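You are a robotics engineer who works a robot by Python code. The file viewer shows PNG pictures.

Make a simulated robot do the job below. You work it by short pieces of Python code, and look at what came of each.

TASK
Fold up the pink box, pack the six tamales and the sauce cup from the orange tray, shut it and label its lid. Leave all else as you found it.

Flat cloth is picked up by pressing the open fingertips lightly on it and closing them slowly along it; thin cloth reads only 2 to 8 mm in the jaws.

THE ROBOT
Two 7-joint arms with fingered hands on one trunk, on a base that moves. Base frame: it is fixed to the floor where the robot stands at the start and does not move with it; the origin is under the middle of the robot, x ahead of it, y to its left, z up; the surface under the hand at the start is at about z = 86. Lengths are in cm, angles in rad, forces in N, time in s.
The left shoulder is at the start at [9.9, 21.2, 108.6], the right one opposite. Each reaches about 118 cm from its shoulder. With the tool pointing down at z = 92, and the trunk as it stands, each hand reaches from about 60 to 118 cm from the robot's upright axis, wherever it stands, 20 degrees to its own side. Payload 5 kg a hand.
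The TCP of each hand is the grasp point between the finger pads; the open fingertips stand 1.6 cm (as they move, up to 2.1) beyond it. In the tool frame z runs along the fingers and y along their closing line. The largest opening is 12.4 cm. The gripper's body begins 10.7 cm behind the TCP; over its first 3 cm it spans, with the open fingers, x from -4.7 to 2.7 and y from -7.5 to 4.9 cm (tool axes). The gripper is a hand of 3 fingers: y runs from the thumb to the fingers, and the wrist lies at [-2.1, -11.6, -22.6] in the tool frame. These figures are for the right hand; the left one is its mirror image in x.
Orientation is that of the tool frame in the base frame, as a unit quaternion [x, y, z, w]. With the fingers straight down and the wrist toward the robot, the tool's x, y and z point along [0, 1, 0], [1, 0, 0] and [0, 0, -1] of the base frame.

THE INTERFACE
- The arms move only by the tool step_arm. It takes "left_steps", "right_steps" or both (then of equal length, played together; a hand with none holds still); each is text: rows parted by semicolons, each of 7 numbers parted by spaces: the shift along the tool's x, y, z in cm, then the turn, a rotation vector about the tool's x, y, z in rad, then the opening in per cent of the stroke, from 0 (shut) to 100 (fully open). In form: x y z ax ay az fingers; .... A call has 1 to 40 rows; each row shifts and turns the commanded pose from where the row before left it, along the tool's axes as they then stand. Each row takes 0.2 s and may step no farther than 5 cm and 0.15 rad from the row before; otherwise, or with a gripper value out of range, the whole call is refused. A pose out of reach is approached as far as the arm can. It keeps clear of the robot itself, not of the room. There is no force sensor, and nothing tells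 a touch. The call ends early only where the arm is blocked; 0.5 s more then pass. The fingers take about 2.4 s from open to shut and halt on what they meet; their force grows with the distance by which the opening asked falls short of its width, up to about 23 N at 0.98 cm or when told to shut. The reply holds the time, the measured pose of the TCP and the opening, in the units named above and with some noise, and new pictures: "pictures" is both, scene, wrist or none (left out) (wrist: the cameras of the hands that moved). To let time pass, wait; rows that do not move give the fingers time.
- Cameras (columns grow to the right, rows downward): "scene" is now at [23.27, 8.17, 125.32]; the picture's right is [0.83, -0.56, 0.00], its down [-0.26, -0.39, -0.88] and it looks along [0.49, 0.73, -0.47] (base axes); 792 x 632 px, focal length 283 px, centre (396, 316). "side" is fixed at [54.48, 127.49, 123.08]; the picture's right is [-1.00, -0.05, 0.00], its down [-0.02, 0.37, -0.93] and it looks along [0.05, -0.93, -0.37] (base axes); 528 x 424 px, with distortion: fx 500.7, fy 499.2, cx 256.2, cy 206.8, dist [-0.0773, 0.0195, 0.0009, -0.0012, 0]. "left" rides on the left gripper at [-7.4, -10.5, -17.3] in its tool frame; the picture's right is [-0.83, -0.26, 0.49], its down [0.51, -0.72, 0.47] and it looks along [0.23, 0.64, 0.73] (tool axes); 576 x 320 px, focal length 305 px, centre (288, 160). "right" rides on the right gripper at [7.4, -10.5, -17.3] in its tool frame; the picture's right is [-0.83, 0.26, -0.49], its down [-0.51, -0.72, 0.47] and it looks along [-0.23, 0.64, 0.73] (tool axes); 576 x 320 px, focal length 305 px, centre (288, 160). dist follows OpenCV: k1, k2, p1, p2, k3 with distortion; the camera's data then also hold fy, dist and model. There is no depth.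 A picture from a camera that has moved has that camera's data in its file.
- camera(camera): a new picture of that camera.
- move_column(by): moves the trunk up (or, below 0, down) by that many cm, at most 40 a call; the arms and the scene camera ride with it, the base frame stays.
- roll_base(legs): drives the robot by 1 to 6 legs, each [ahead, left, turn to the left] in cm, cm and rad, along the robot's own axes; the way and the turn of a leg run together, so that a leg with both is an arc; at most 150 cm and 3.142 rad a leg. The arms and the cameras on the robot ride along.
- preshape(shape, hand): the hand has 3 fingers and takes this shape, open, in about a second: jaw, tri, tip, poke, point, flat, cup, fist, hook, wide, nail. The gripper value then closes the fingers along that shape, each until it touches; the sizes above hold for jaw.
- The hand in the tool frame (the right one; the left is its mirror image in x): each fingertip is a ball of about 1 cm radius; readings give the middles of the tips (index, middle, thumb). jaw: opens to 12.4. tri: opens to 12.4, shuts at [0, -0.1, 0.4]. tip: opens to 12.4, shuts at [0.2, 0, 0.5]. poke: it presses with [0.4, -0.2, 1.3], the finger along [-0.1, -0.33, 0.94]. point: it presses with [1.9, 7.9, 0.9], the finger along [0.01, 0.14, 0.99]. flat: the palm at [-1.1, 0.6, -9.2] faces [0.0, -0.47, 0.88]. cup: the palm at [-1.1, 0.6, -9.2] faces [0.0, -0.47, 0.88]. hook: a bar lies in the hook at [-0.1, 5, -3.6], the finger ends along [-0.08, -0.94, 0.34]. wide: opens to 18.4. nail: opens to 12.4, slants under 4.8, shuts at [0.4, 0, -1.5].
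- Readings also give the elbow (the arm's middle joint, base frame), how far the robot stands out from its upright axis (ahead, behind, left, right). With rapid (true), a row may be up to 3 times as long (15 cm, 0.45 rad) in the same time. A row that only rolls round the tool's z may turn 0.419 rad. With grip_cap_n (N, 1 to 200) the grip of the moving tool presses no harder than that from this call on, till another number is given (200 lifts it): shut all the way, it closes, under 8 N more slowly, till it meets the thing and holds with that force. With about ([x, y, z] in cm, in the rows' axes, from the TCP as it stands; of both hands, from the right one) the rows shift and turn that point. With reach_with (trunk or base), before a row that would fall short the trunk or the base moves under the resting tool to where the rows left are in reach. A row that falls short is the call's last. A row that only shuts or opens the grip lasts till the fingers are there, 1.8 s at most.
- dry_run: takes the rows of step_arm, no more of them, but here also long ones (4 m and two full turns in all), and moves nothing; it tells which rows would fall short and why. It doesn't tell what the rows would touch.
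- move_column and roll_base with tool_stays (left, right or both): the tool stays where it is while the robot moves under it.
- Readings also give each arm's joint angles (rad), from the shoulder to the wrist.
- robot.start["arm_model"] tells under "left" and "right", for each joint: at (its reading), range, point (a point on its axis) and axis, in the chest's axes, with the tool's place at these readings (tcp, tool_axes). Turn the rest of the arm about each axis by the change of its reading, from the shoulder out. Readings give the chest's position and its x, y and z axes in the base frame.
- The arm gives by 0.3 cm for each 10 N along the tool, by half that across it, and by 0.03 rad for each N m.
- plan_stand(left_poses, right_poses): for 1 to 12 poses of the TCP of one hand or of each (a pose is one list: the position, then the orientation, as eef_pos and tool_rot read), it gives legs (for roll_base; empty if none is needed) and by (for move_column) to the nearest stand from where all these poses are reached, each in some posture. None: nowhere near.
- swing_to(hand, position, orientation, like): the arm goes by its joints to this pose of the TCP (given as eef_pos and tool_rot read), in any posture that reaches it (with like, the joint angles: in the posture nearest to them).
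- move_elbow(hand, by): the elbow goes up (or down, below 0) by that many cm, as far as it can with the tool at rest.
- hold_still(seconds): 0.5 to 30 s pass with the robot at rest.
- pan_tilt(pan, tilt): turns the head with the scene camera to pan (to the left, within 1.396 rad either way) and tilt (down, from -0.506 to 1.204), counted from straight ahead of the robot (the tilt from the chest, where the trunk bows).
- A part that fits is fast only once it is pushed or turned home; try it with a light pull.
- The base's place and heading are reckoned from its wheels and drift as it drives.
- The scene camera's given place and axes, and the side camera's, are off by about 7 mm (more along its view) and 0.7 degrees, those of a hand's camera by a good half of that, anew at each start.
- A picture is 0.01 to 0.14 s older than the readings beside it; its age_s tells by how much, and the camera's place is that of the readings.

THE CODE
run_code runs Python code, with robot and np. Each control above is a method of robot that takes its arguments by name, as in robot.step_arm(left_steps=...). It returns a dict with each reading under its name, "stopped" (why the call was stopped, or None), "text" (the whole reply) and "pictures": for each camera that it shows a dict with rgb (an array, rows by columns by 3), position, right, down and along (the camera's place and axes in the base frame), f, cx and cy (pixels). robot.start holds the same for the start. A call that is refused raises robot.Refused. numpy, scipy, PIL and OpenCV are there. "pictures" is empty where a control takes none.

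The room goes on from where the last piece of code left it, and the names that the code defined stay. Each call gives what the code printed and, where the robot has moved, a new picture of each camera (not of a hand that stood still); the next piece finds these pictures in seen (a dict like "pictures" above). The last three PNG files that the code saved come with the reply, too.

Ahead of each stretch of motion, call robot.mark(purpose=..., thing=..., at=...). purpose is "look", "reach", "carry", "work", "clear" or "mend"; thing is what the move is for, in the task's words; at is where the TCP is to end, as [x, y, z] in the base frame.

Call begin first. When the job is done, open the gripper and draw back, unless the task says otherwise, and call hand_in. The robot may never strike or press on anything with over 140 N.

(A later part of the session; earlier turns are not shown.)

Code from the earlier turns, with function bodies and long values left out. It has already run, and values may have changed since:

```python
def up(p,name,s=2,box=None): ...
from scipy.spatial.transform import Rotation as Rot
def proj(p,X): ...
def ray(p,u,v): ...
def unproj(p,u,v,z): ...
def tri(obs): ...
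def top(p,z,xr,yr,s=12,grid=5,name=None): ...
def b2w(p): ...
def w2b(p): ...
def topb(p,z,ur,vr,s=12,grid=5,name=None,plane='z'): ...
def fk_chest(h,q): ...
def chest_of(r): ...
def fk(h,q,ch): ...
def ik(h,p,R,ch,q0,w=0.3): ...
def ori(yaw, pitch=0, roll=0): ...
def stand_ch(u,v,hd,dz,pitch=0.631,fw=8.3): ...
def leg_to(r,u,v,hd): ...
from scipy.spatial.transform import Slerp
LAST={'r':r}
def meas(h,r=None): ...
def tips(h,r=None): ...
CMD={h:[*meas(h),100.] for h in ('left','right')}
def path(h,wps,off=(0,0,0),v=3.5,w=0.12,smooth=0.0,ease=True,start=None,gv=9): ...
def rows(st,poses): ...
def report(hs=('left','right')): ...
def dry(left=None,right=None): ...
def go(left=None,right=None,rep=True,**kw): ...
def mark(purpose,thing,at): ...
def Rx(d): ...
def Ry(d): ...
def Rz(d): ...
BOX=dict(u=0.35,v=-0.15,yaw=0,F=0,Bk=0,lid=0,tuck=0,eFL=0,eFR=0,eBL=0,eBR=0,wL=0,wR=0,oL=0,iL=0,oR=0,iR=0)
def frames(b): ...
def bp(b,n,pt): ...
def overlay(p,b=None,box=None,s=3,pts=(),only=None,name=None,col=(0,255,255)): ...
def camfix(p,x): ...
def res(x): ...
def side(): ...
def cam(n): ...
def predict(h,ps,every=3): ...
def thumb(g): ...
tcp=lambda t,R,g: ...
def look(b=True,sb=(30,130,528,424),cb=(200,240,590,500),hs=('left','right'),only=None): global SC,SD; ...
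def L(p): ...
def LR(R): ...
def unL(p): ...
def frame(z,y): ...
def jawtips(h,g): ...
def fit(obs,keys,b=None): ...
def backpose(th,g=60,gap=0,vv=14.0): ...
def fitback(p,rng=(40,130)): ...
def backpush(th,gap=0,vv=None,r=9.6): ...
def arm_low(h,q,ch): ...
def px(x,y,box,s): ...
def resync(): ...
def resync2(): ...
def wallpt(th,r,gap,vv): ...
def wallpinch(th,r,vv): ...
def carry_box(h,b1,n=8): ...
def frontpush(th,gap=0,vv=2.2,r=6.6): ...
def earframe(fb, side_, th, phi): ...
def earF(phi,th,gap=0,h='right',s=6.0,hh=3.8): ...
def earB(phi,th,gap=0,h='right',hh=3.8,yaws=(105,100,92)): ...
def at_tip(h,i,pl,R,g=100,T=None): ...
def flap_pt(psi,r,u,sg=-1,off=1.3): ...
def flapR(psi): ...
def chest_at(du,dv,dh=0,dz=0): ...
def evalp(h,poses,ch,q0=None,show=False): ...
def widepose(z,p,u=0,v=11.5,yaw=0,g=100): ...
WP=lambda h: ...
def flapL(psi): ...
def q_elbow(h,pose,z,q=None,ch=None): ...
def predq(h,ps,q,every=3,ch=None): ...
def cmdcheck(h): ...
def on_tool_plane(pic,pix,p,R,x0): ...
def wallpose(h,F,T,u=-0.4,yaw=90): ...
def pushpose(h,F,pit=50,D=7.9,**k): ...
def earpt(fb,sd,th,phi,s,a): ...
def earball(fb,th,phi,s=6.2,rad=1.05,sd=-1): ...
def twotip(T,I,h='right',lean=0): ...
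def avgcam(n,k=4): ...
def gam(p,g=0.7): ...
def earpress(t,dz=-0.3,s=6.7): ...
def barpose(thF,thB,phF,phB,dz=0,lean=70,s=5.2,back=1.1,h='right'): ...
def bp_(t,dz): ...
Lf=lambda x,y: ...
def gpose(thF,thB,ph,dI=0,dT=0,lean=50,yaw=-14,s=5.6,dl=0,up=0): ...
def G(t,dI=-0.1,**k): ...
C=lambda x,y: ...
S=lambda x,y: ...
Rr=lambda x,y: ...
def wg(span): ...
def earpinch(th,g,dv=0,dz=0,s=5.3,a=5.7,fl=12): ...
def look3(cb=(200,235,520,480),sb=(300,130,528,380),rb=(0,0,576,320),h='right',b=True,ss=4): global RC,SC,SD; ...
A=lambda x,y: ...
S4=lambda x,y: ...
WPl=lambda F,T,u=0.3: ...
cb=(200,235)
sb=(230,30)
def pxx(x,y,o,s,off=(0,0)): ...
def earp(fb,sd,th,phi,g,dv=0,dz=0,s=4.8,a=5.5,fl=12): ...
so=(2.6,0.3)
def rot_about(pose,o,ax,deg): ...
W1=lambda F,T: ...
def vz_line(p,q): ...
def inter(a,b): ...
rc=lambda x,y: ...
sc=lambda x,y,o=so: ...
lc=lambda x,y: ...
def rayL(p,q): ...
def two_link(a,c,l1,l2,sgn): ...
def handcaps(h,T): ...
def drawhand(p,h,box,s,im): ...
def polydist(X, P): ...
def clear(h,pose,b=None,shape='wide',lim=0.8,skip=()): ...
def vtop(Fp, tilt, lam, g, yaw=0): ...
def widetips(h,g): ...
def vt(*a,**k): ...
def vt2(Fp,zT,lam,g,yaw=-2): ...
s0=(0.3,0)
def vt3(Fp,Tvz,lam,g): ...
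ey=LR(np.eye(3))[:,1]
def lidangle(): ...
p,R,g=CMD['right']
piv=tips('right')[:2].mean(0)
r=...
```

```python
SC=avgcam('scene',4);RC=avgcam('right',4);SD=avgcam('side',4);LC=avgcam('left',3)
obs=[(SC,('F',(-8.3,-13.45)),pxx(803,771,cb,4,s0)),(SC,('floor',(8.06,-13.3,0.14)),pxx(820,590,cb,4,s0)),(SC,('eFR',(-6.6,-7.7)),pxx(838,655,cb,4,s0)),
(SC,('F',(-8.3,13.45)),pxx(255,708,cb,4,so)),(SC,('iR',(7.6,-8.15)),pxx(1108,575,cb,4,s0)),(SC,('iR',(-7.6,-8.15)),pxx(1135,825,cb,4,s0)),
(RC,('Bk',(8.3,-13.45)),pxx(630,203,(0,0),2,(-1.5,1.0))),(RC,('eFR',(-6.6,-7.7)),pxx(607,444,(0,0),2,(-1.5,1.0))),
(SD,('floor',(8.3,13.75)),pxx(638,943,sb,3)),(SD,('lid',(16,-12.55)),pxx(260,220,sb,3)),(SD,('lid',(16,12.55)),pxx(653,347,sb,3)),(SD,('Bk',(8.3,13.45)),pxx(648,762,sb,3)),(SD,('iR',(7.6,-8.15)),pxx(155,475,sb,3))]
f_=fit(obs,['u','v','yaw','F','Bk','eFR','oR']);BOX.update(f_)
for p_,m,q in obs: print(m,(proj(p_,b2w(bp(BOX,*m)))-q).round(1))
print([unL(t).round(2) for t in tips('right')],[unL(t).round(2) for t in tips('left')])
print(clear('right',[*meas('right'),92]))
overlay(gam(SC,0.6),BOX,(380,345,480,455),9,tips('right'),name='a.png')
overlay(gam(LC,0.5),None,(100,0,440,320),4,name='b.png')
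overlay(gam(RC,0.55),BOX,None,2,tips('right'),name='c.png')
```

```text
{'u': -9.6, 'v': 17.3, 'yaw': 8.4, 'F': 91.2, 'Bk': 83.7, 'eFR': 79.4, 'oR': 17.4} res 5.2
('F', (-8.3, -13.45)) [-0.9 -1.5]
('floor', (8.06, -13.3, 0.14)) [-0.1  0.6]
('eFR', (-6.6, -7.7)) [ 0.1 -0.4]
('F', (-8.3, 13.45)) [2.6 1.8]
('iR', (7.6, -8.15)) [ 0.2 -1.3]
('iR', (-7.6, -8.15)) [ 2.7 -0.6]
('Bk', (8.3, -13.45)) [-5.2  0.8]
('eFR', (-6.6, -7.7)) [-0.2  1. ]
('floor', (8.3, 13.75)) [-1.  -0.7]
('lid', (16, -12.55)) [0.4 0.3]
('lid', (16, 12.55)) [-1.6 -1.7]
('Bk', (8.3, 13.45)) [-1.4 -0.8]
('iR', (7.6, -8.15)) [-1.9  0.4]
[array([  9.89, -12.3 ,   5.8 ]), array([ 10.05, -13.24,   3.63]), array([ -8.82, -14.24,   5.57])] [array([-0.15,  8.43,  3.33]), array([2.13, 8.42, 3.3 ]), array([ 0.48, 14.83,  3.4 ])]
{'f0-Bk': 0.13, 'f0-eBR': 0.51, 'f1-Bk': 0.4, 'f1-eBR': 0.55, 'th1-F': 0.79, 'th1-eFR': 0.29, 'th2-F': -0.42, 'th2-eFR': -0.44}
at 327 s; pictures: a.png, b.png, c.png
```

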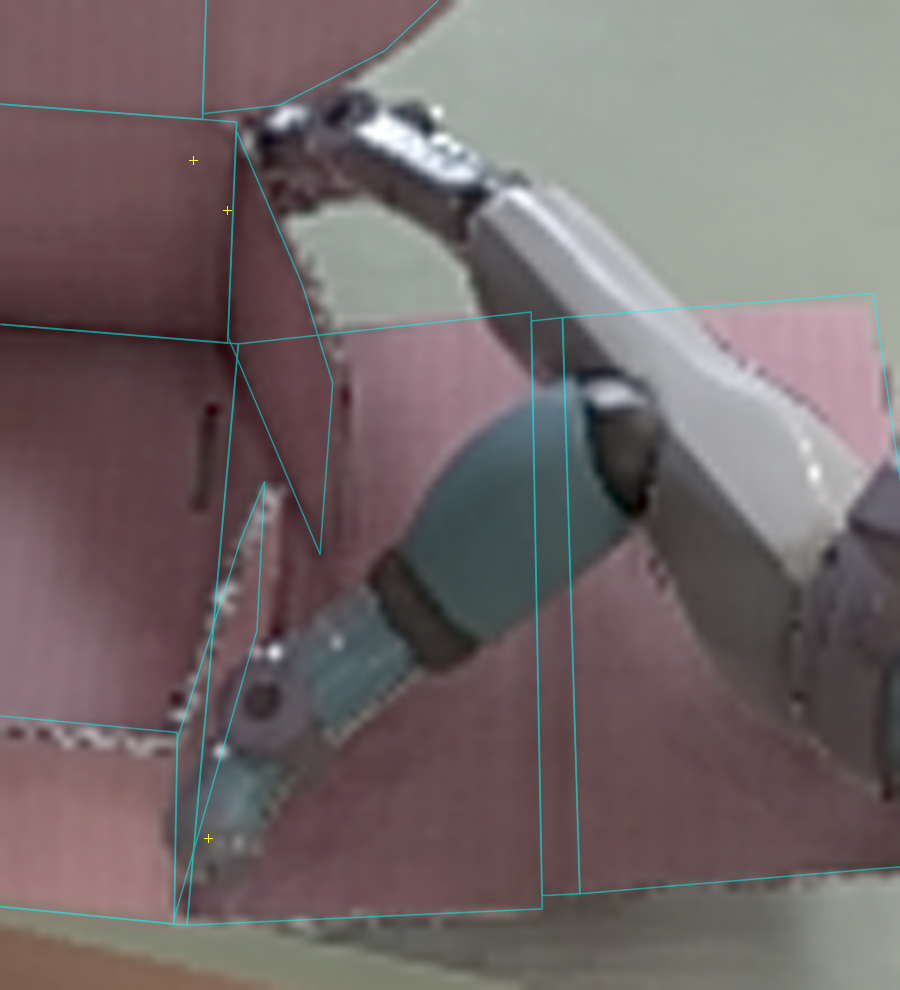

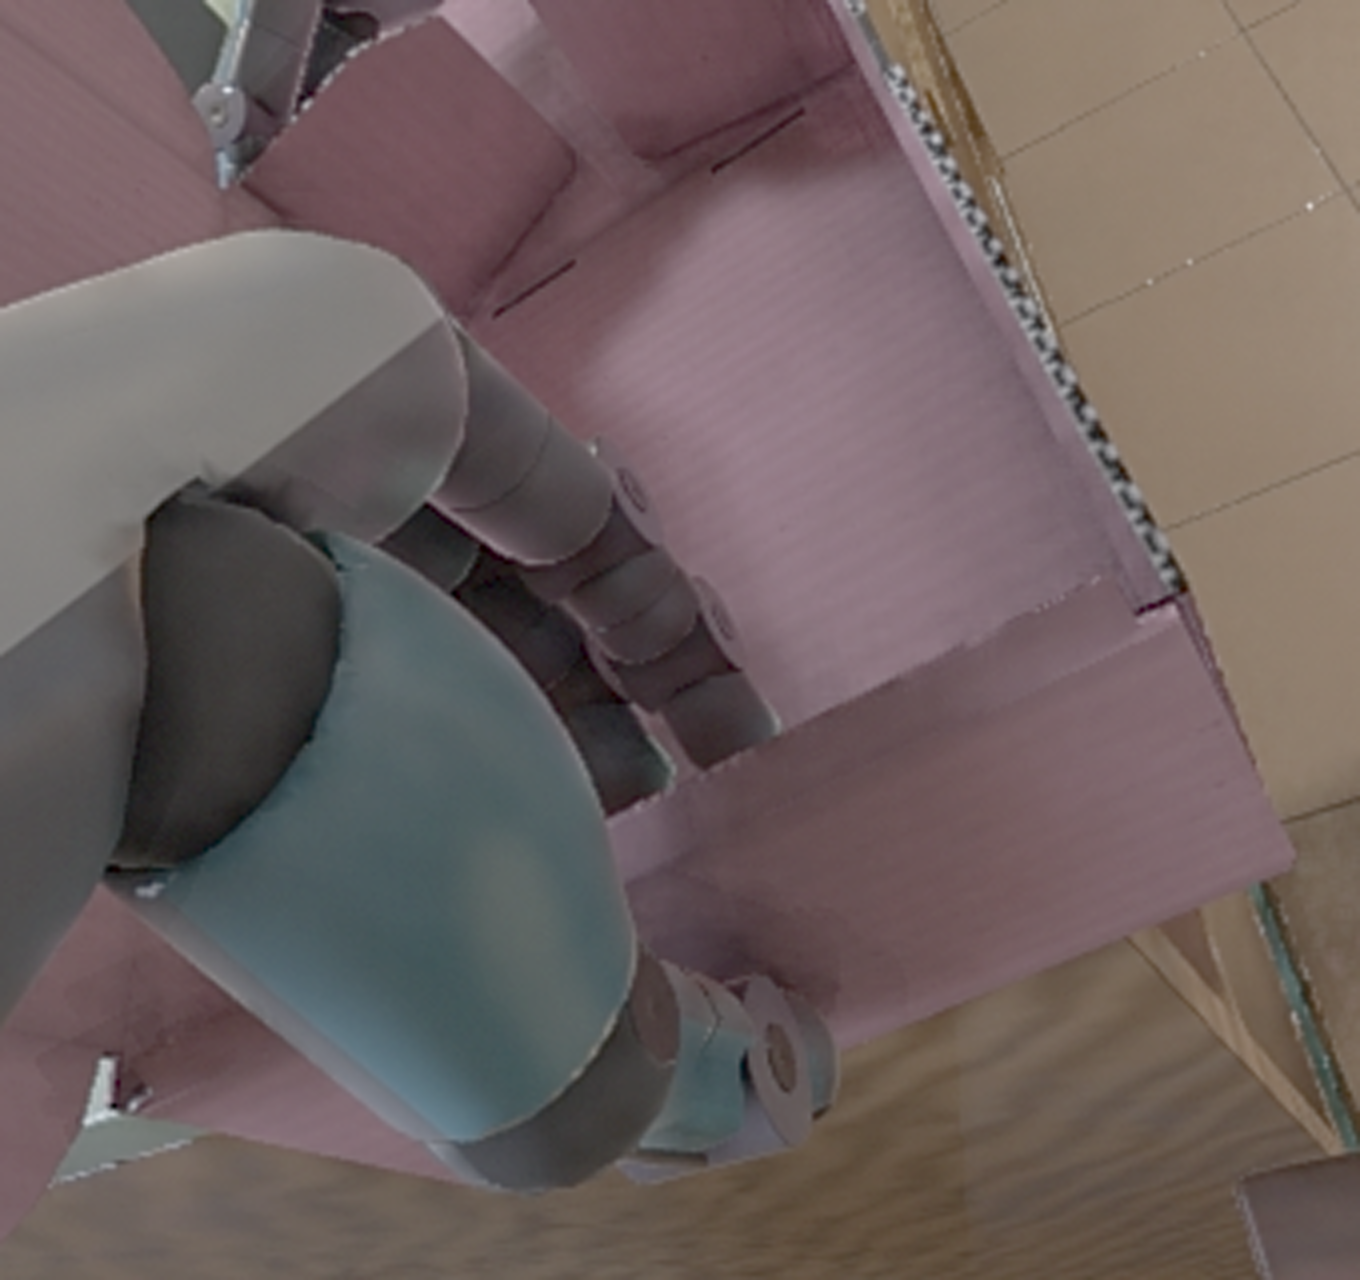

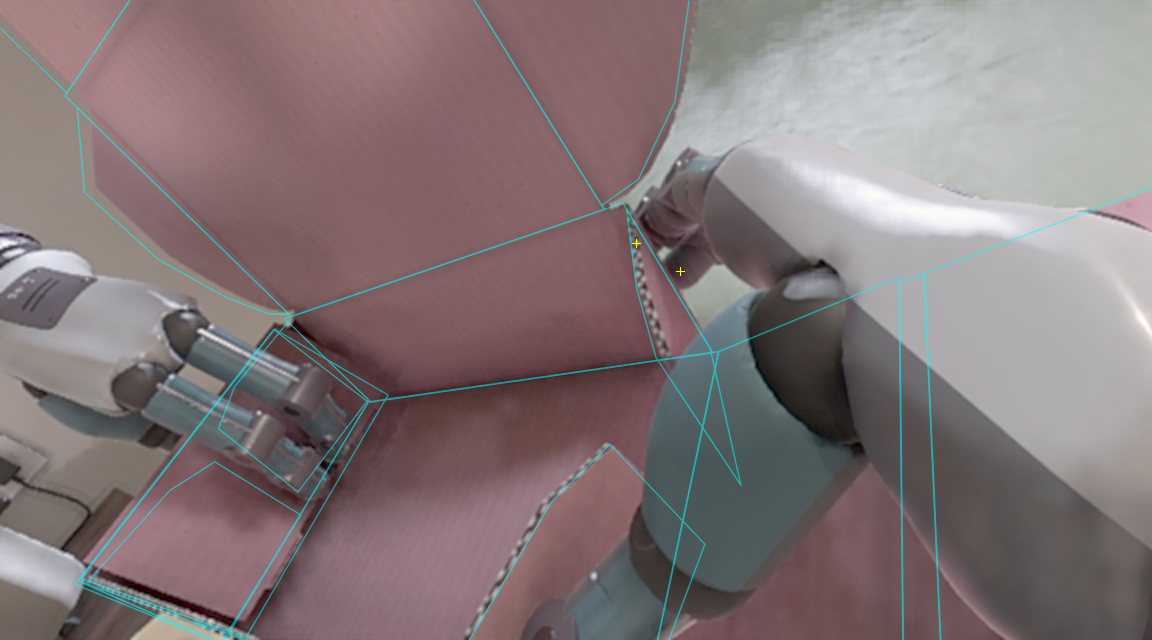

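```python
p,R,g=CMD['right'];piv=tips('right')[2]+LR(np.eye(3))@np.array([0.55,0.65,0])
W=[rot_about([p,R,g],piv,(0,0,1),a) for a in (3.5,7,10.5)]
ps=path('right',W,v=0.5,w=0.03)
for q_ in W: print([unL(q_[0]+q_[1]@t).round(1).tolist() for t in widetips('right',92)],clear('right',[q_[0],q_[1],92],lim=0.4))
predict('right',ps,4)
r=go(right=ps);report(('left',))
print([unL(t).round(2) for t in tips('right')],r['right_fingertips'],lidangle())
look3(sb=(230,30,528,380),ss=3)
```

```text
[[10.1, -10.7, 5.9], [10.2, -11.7, 3.7], [-8.6, -13.3, 5.7]] {'f0-wR': 0.38, 'f0-Bk': 0.11, 'th1-F': 0.37, 'th1-eFR': -0.31, 'th2-F': -0.86, 'th2-eFR': -0.88}
[[9.9, -9.6, 5.9], [10.0, -10.6, 3.7], [-8.6, -13.3, 5.7]] {'f0-eBR': 0.4, 'f0-wR': -0.23, 'f0-Bk': -0.1, 'f1-Bk': 0.29, 'th1-F': 0.34, 'th1-eFR': -0.4, 'th2-F': -0.86, 'th2-eFR': -0.89}
[[9.6, -8.5, 5.9], [9.8, -9.5, 3.7], [-8.6, -13.4, 5.7]] {'f0-Bk': -0.42, 'f0-lid': 0.26, 'f0-eBR': -0.34, 'f0-wR': -0.68, 'f1-Bk': 0.08, 'th1-F': 0.32, 'th1-eFR': -0.49, 'th2-F': -0.86, 'th2-eFR': -0.9}
0 [-7.1  5.8  5. ] [ 0.94  0.72 -1.06  2.07  0.8  -0.46  1.34] e 0.00 m 0.45 bulb,elb,wr [-20. -30.  12.] [-36. -56.  11.] [-14. -17.  13.]
4 [-7.5  6.6  5. ] [ 1.07  0.73 -1.19  2.02  1.   -0.39  1.2 ] e 0.00 m 0.49 bulb,elb,wr [-18. -30.  13.] [-33. -56.  14.] [-12. -17.  13.]
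8 [-7.8  7.3  5. ] [ 1.17  0.73 -1.29  1.99  1.21 -0.35  1.03] e 0.00 m 0.53 bulb,elb,wr [-16. -30.  13.] [-30. -56.  16.] [-10. -17.  13.]
right tcp [-7.56  6.68  4.94] err [ 0.24 -0.58 -0.02] rot err [ 0.12  0.59 -0.56] w 17.12 elbow [-29. -57.  18.] q [ 1.21  0.75 -1.33  1.99  1.2  -0.32  1.07]
   tips [[1.41, 9.41, 5.9], [1.66, 8.58, 3.61], [-15.84, 1.93, 5.9]]
left tcp [-10.78  28.65   3.73] err [ 0.12  0.33 -0.02] rot err [ 0.12  0.11 -0.06] w 4.06 elbow [-51.  57.  19.] q [ 0.46  1.05 -0.1   2.04  1.59 -1.36 -0.89]
   tips [[-11.07, 25.82, 3.24], [-8.73, 26.05, 3.27], [-11.57, 32.19, 3.34]]
[array([ 9.77, -9.44,  5.9 ]), array([  9.9 , -10.3 ,   3.61]), array([ -8.38, -14.32,   5.9 ])] [[0.88, 9.3, -1.25], [-1.56, 9.32, -1.08], [-0.04, -9.47, -1.49]] ([330, 330], [449, 449])
at 330 s; pictures: scene, right, side, a.png, b.png, c.png
```

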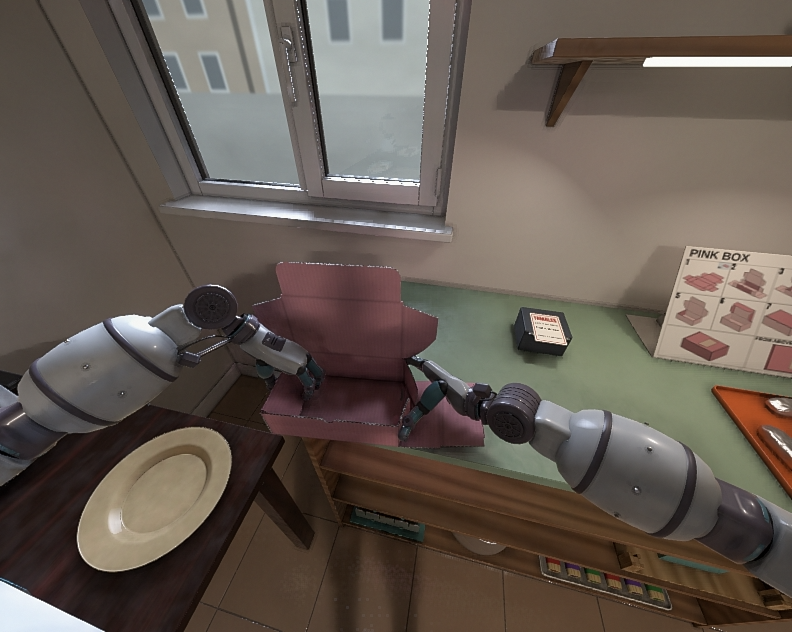

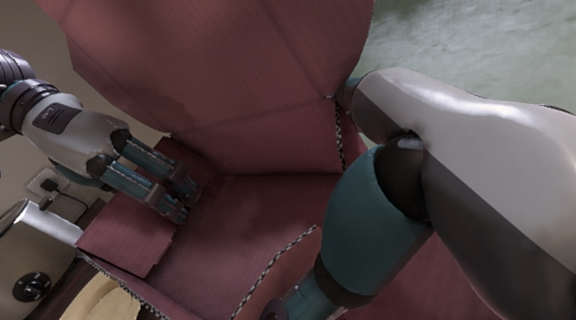

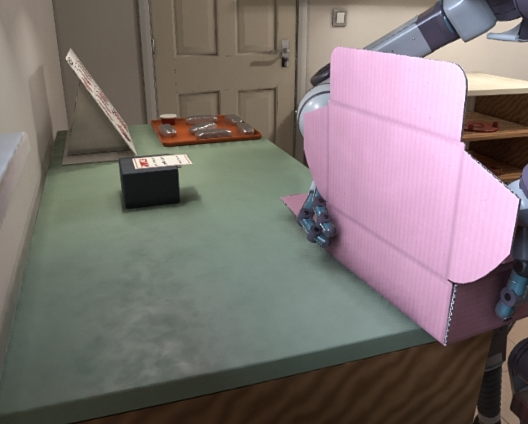

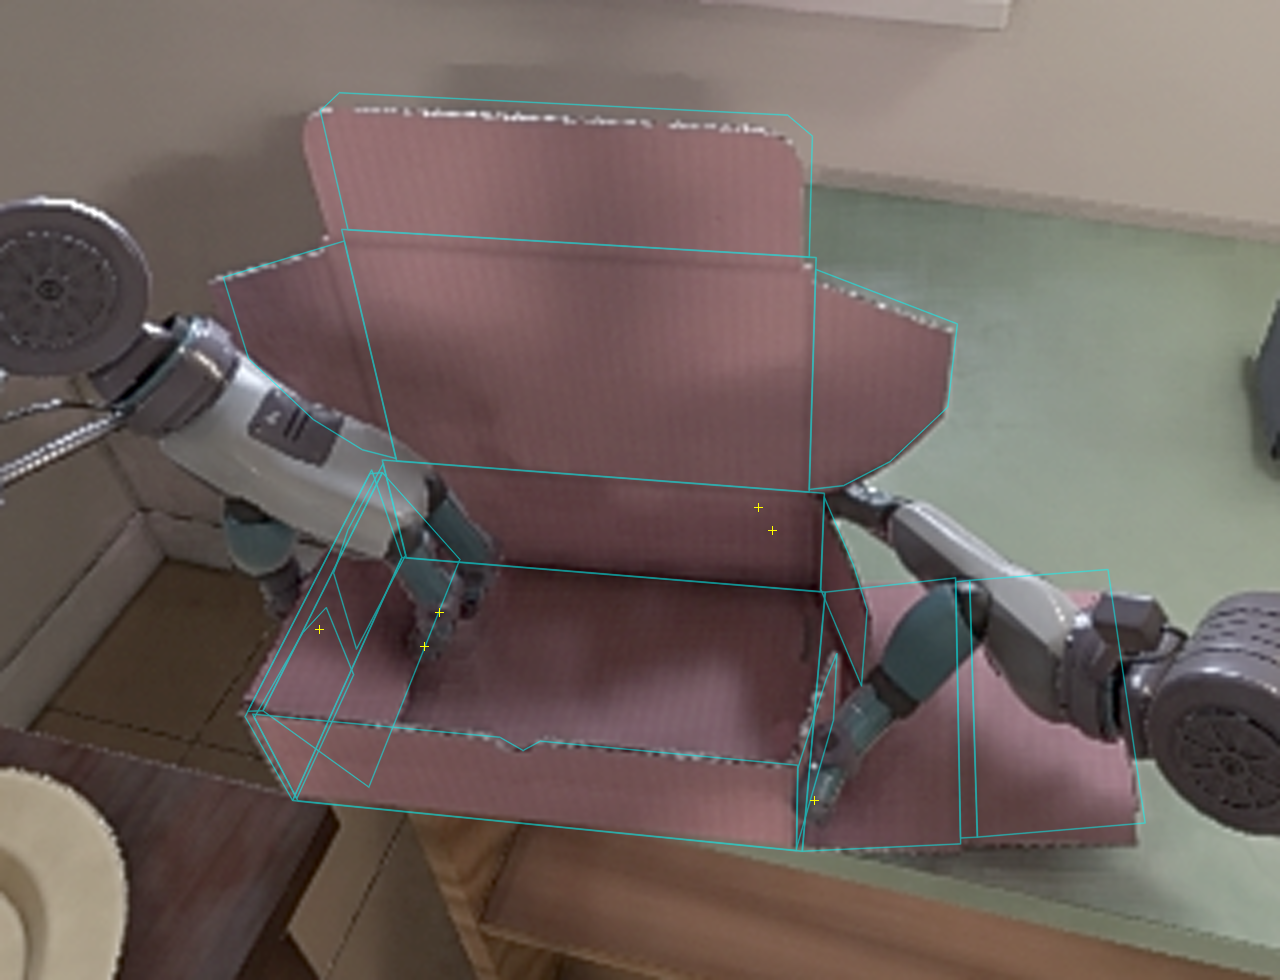

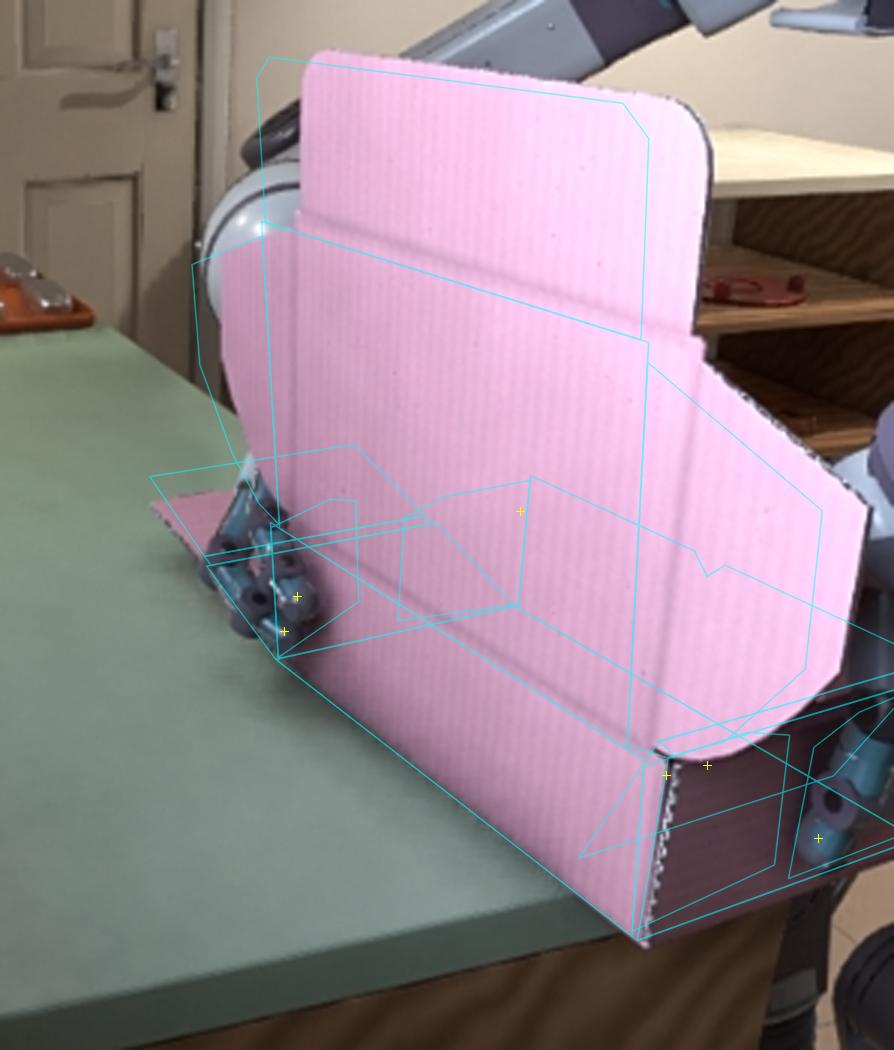

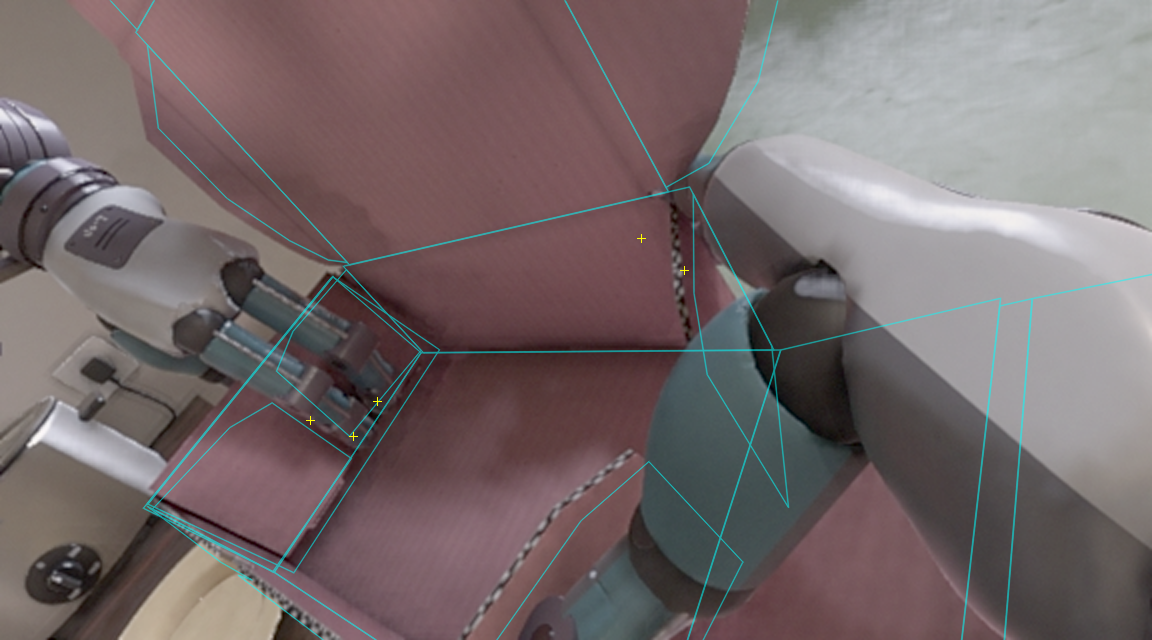

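```python
obs=[(SC,('F',(-8.3,-13.45)),pxx(797,764,cb,4,s0)),(SC,('F',(-8.3,13.45)),pxx(248,712,cb,4,so)),
(SD,('floor',(8.3,13.75)),pxx(645,945,sb,3)),(SD,('lid',(16,-12.55)),pxx(296,212,sb,3)),(SD,('lid',(16,12.55)),pxx(704,340,sb,3)),(SD,('Bk',(8.3,13.45)),pxx(670,758,sb,3)),(SC,('floor',(8.06,-13.3,0.14)),pxx(818,592,cb,4,s0))]
BOX.update(fit(obs,['u','v','yaw','F','Bk']))
print([unL(t).round(2) for t in tips('left')],unL(CMD['left'][0]),LAST['r']['left_fingertips'])
p,R,g=CMD['left'];ey=LR(np.eye(3))[:,1];R2=LR(ori(-90,0))
mark('work','pink box: left inner wall against the ears',p+ey*1.6)
Sl=Slerp([0,1],Rot.from_matrix([R,R2]))
def stepL(f):
    return [p+ey*1.65*f,Sl(min(1,f*1.5)).as_matrix(),31-f*(31-8)]
for f0,f1 in ((0,0.35),(0.35,0.7),(0.7,1.0)):
    r=go(left=[stepL(f) for f in np.linspace(f0,f1,4)[1:]]+[stepL(f1)],rep=False)
    print(round(f1,2),'asked',round(stepL(f1)[2]*0.124,2),'w',r['left_gripper_width'],r['left_fingertips'],(meas('left')[0]-CMD['left'][0]).round(2))
    if r['left_gripper_width']>stepL(f1)[2]*0.124+0.6: break
report()
look3(sb=(230,30,528,380),ss=3)
```

```text
{'u': -9.8, 'v': 17.7, 'yaw': 8.9, 'F': 91.7, 'Bk': 88.0} res 1.9
[array([-0.01,  8.27,  3.24]), array([2.33, 8.13, 3.27]), array([ 0.48, 14.64,  3.34])] [ 0.54 10.71  3.75] [[-0.88, 2.7, 0.48], [1.45, 2.98, 0.45], [-0.01, -3.63, 0.4]]
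0.35 asked 2.85 w 3.19 [[-0.97, 2.07, 0.39], [1.47, 2.46, 0.33], [-0.07, -2.56, 0.24]] [ 0.1   0.42 -0.1 ]
0.7 asked 1.85 w 2.35 [[-0.97, 1.41, 0.24], [1.46, 1.7, 0.19], [-0.13, -1.99, 0.16]] [ 0.4   0.37 -0.21]
1.0 asked 0.99 w 1.9 [[-0.97, 1.41, 0.24], [1.49, 1.58, 0.18], [-0.04, -1.62, 0.24]] [ 0.31  0.36 -0.25]
left tcp [-10.85  30.31   3.5 ] err [ 0.31  0.36 -0.25] rot err [-0.01 -0.11  0.12] w 1.9 elbow [-52.  58.  19.] q [ 0.46  1.06 -0.09  2.    1.64 -1.4  -0.98]
   tips [[-11.59, 28.76, 3.26], [-9.13, 28.98, 3.32], [-11.14, 31.9, 3.26]]
right tcp [-7.45  6.8   4.97] err [ 0.36 -0.46  0.01] rot err [ 0.24  0.25 -0.48] w 17.16 elbow [-29. -57.  17.] q [ 1.21  0.75 -1.33  1.99  1.21 -0.31  1.06]
   tips [[1.48, 9.5, 5.95], [1.78, 8.71, 3.7], [-15.78, 1.9, 5.71]]
at 333 s; pictures: scene, left, side, a.png, b.png, c.png
```

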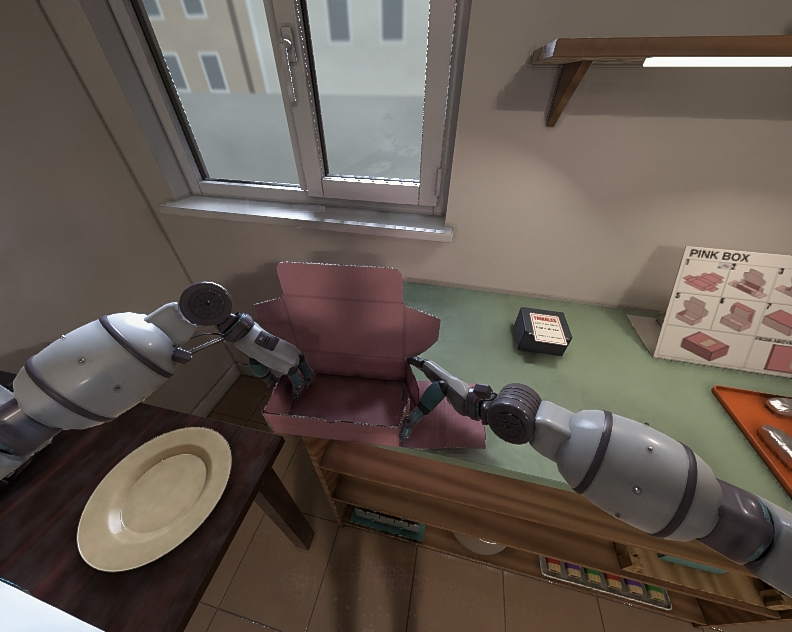

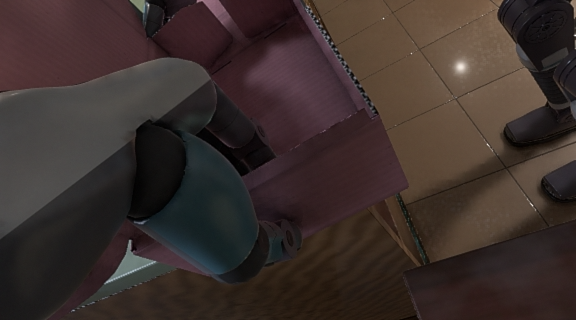

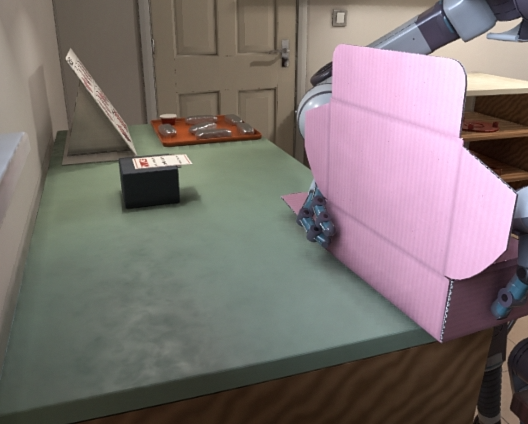

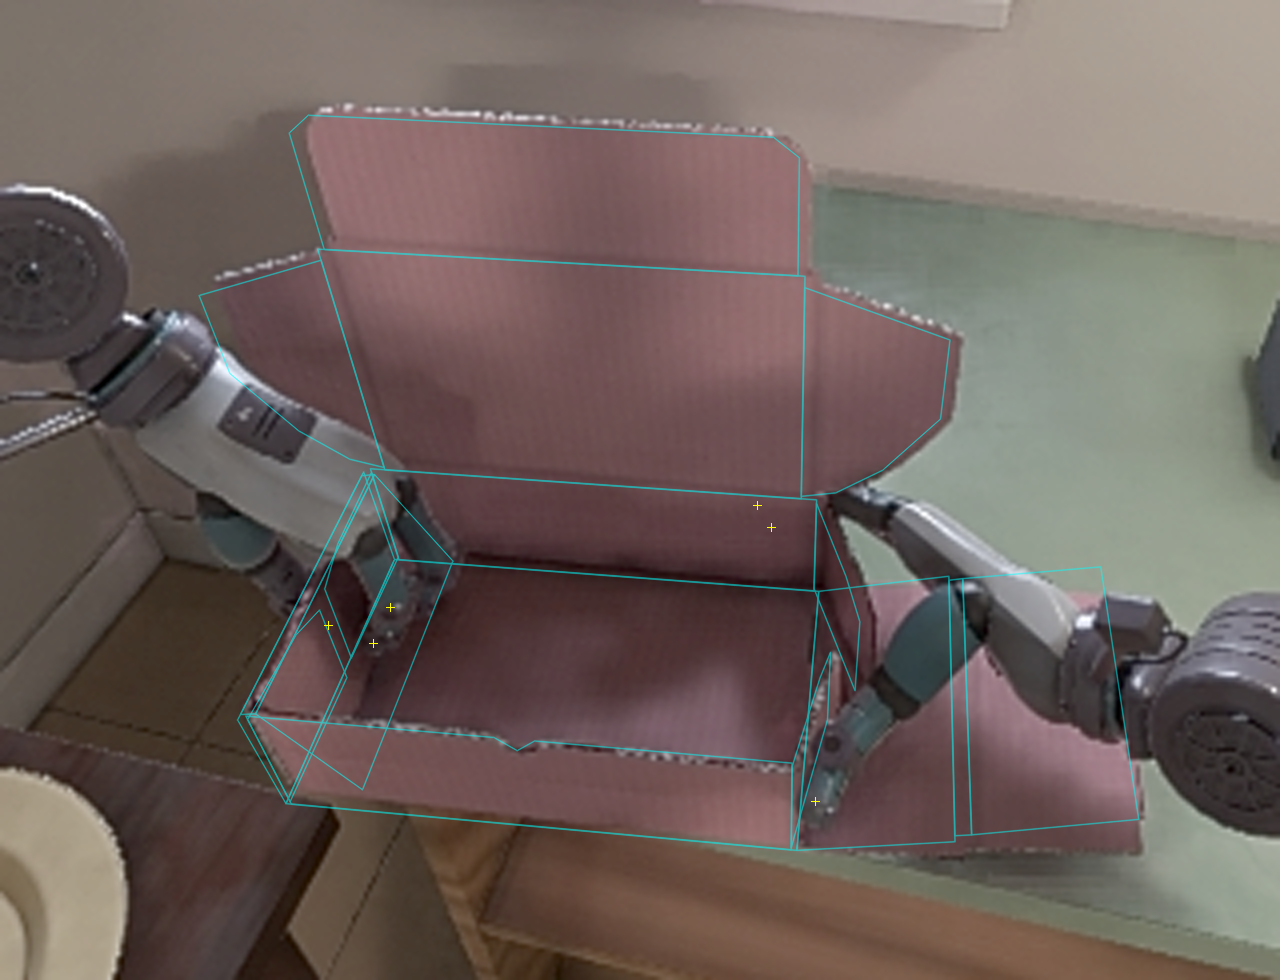

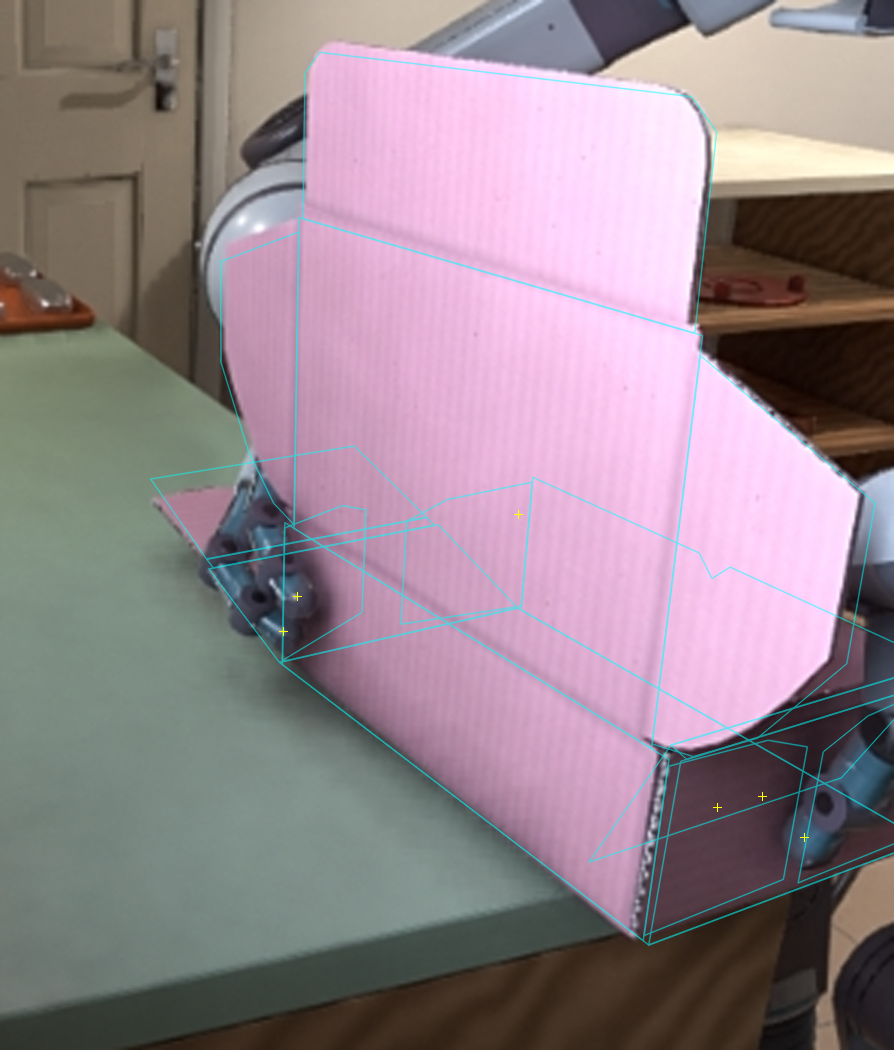

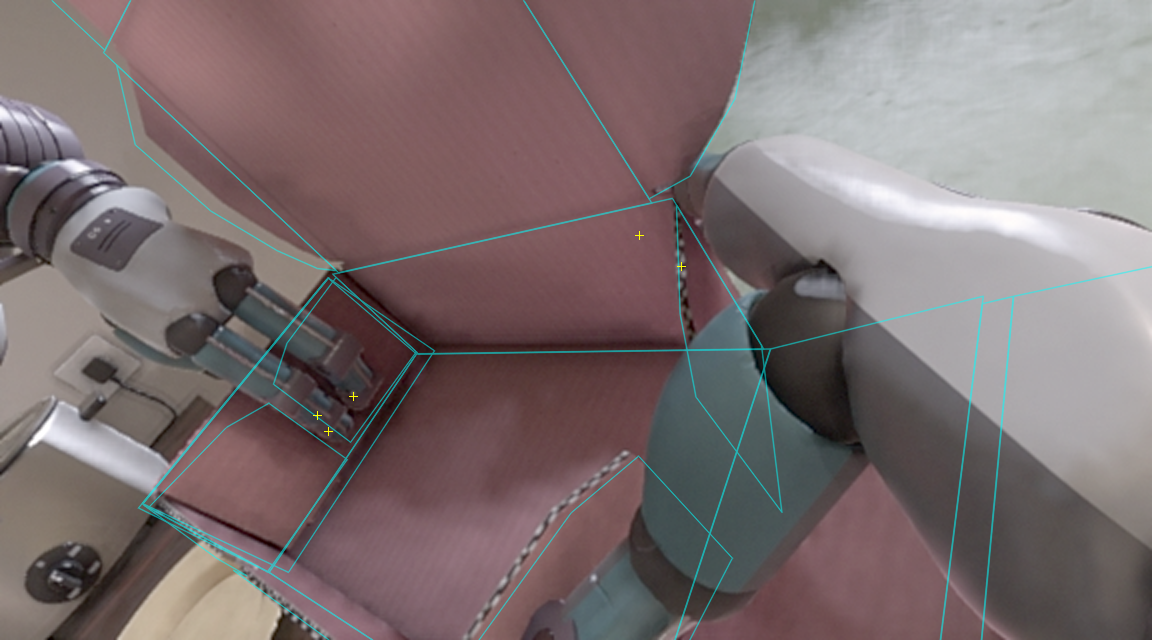

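```python
RC=avgcam('right',8);SC=avgcam('scene',6);LC=avgcam('left',4)
overlay(gam(RC,0.5),None,(60,125,250,300),7,name='a.png')
overlay(gam(SC,0.55),None,(255,345,335,440),11,name='b.png')
overlay(gam(LC,0.5),None,(100,0,440,320),4,name='c.png')
```

```text
at 333 s; pictures: a.png, b.png, c.png
```

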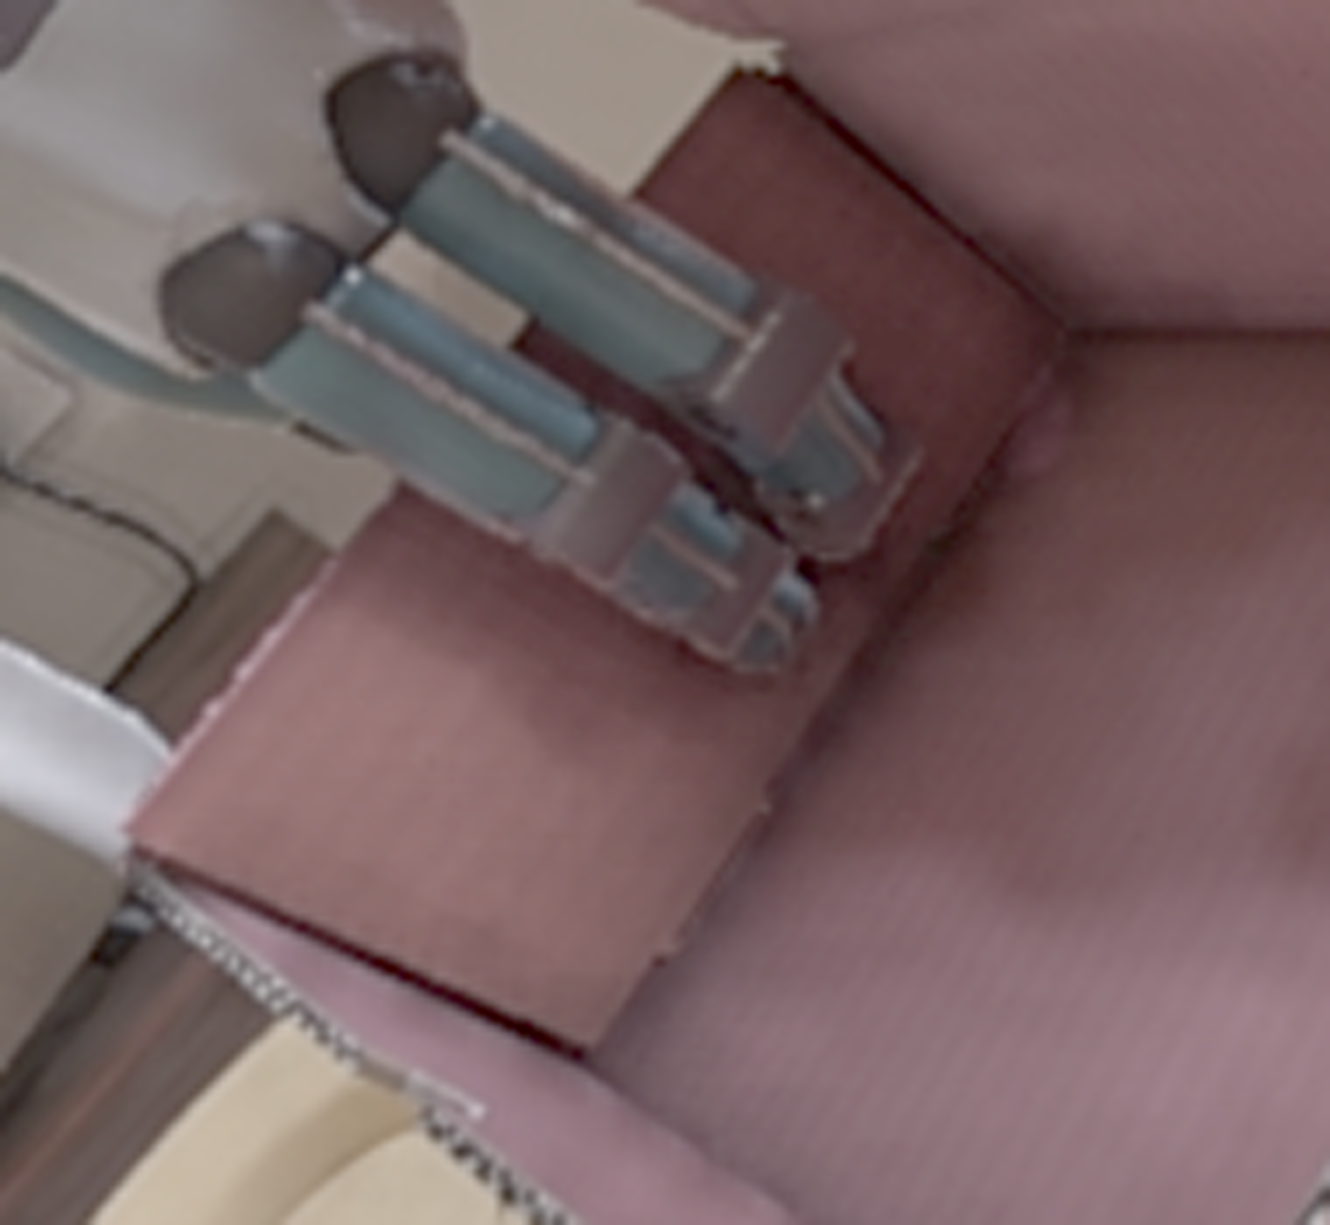

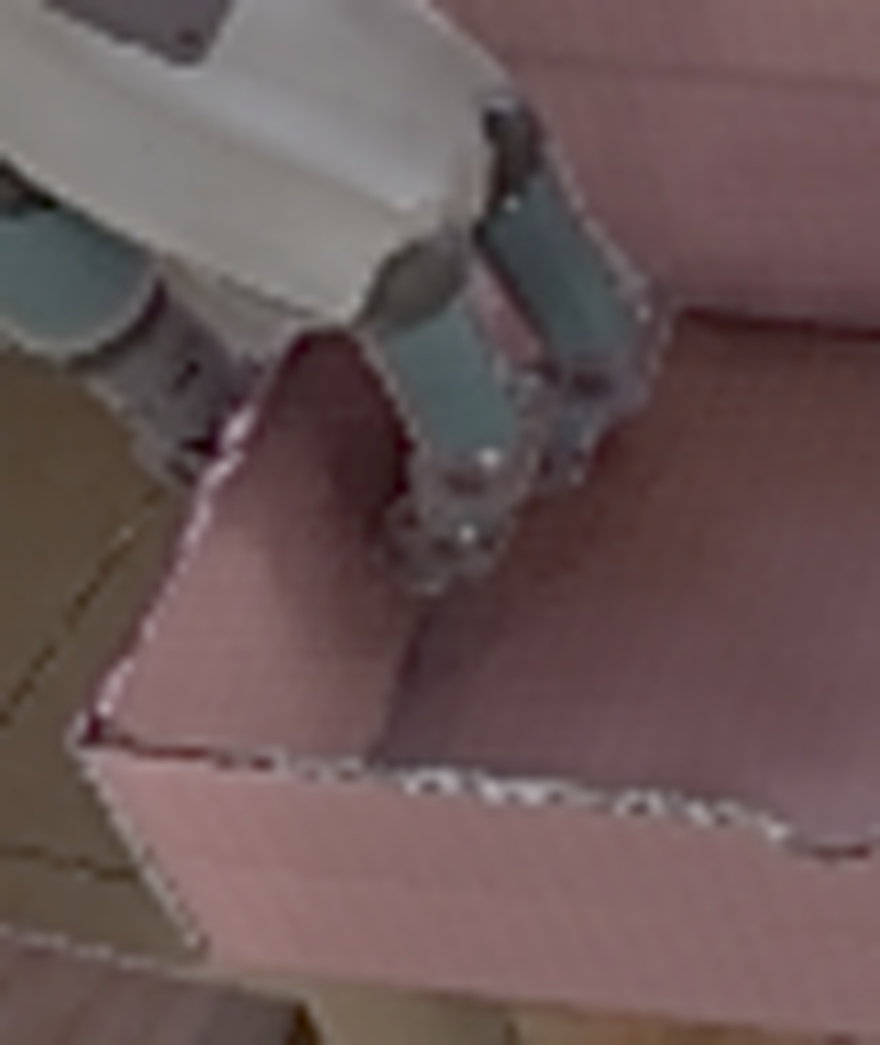

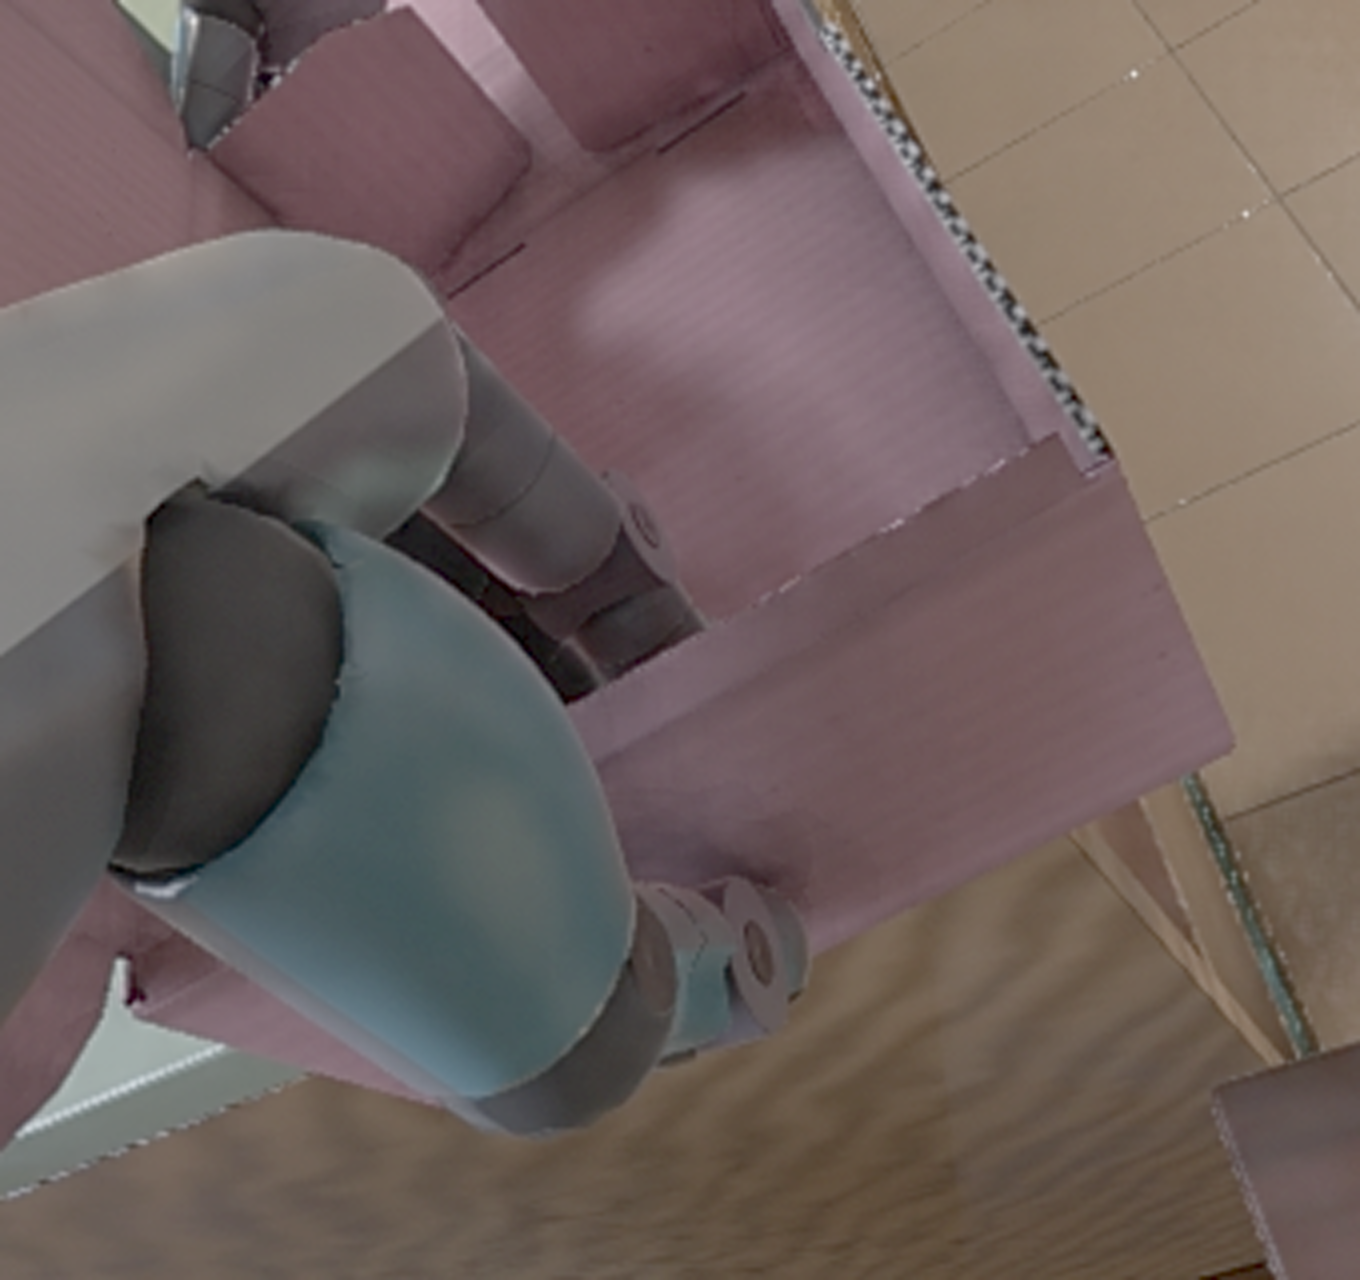

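```python
p,R,g=CMD['left']
q_=[p+ey*0.15+[0.15,0,-0.35],R,0]
r=go(left=[[p+ey*0.08+[0.08,0,-0.2],R,4],q_,q_,q_,q_]);print(r['left_fingertips']);report(('right',))
RC=avgcam('right',8);SC=avgcam('scene',6);LC=avgcam('left',4)
overlay(gam(RC,0.5),None,(60,125,250,300),7,name='a.png')
overlay(gam(SC,0.55),None,(255,345,335,440),11,name='b.png')
overlay(gam(LC,0.5),None,(100,0,440,320),4,name='c.png')
```

```text
left tcp [-10.96  30.57   3.43] err [0.07 0.47 0.03] rot err [-0.01 -0.11  0.12] w 1.9 elbow [-52.  57.  19.] q [ 0.46  1.06 -0.09  2.    1.64 -1.39 -0.99]
   tips [[-11.65, 29.12, 3.06], [-9.24, 29.24, 3.25], [-11.14, 32.07, 3.3]]
[[-0.91, 1.32, 0.37], [1.49, 1.58, 0.18], [0.06, -1.51, 0.13]]
right tcp [-7.48  6.79  4.98] err [ 0.32 -0.47  0.02] rot err [ 0.16  0.77 -0.52] w 17.16 elbow [-29. -57.  17.] q [ 1.21  0.75 -1.33  1.99  1.21 -0.32  1.06]
   tips [[1.46, 9.48, 5.88], [1.74, 8.69, 3.62], [-15.96, 1.95, 6.02]]
at 335 s; pictures: scene, side, a.png, b.png, c.png
```

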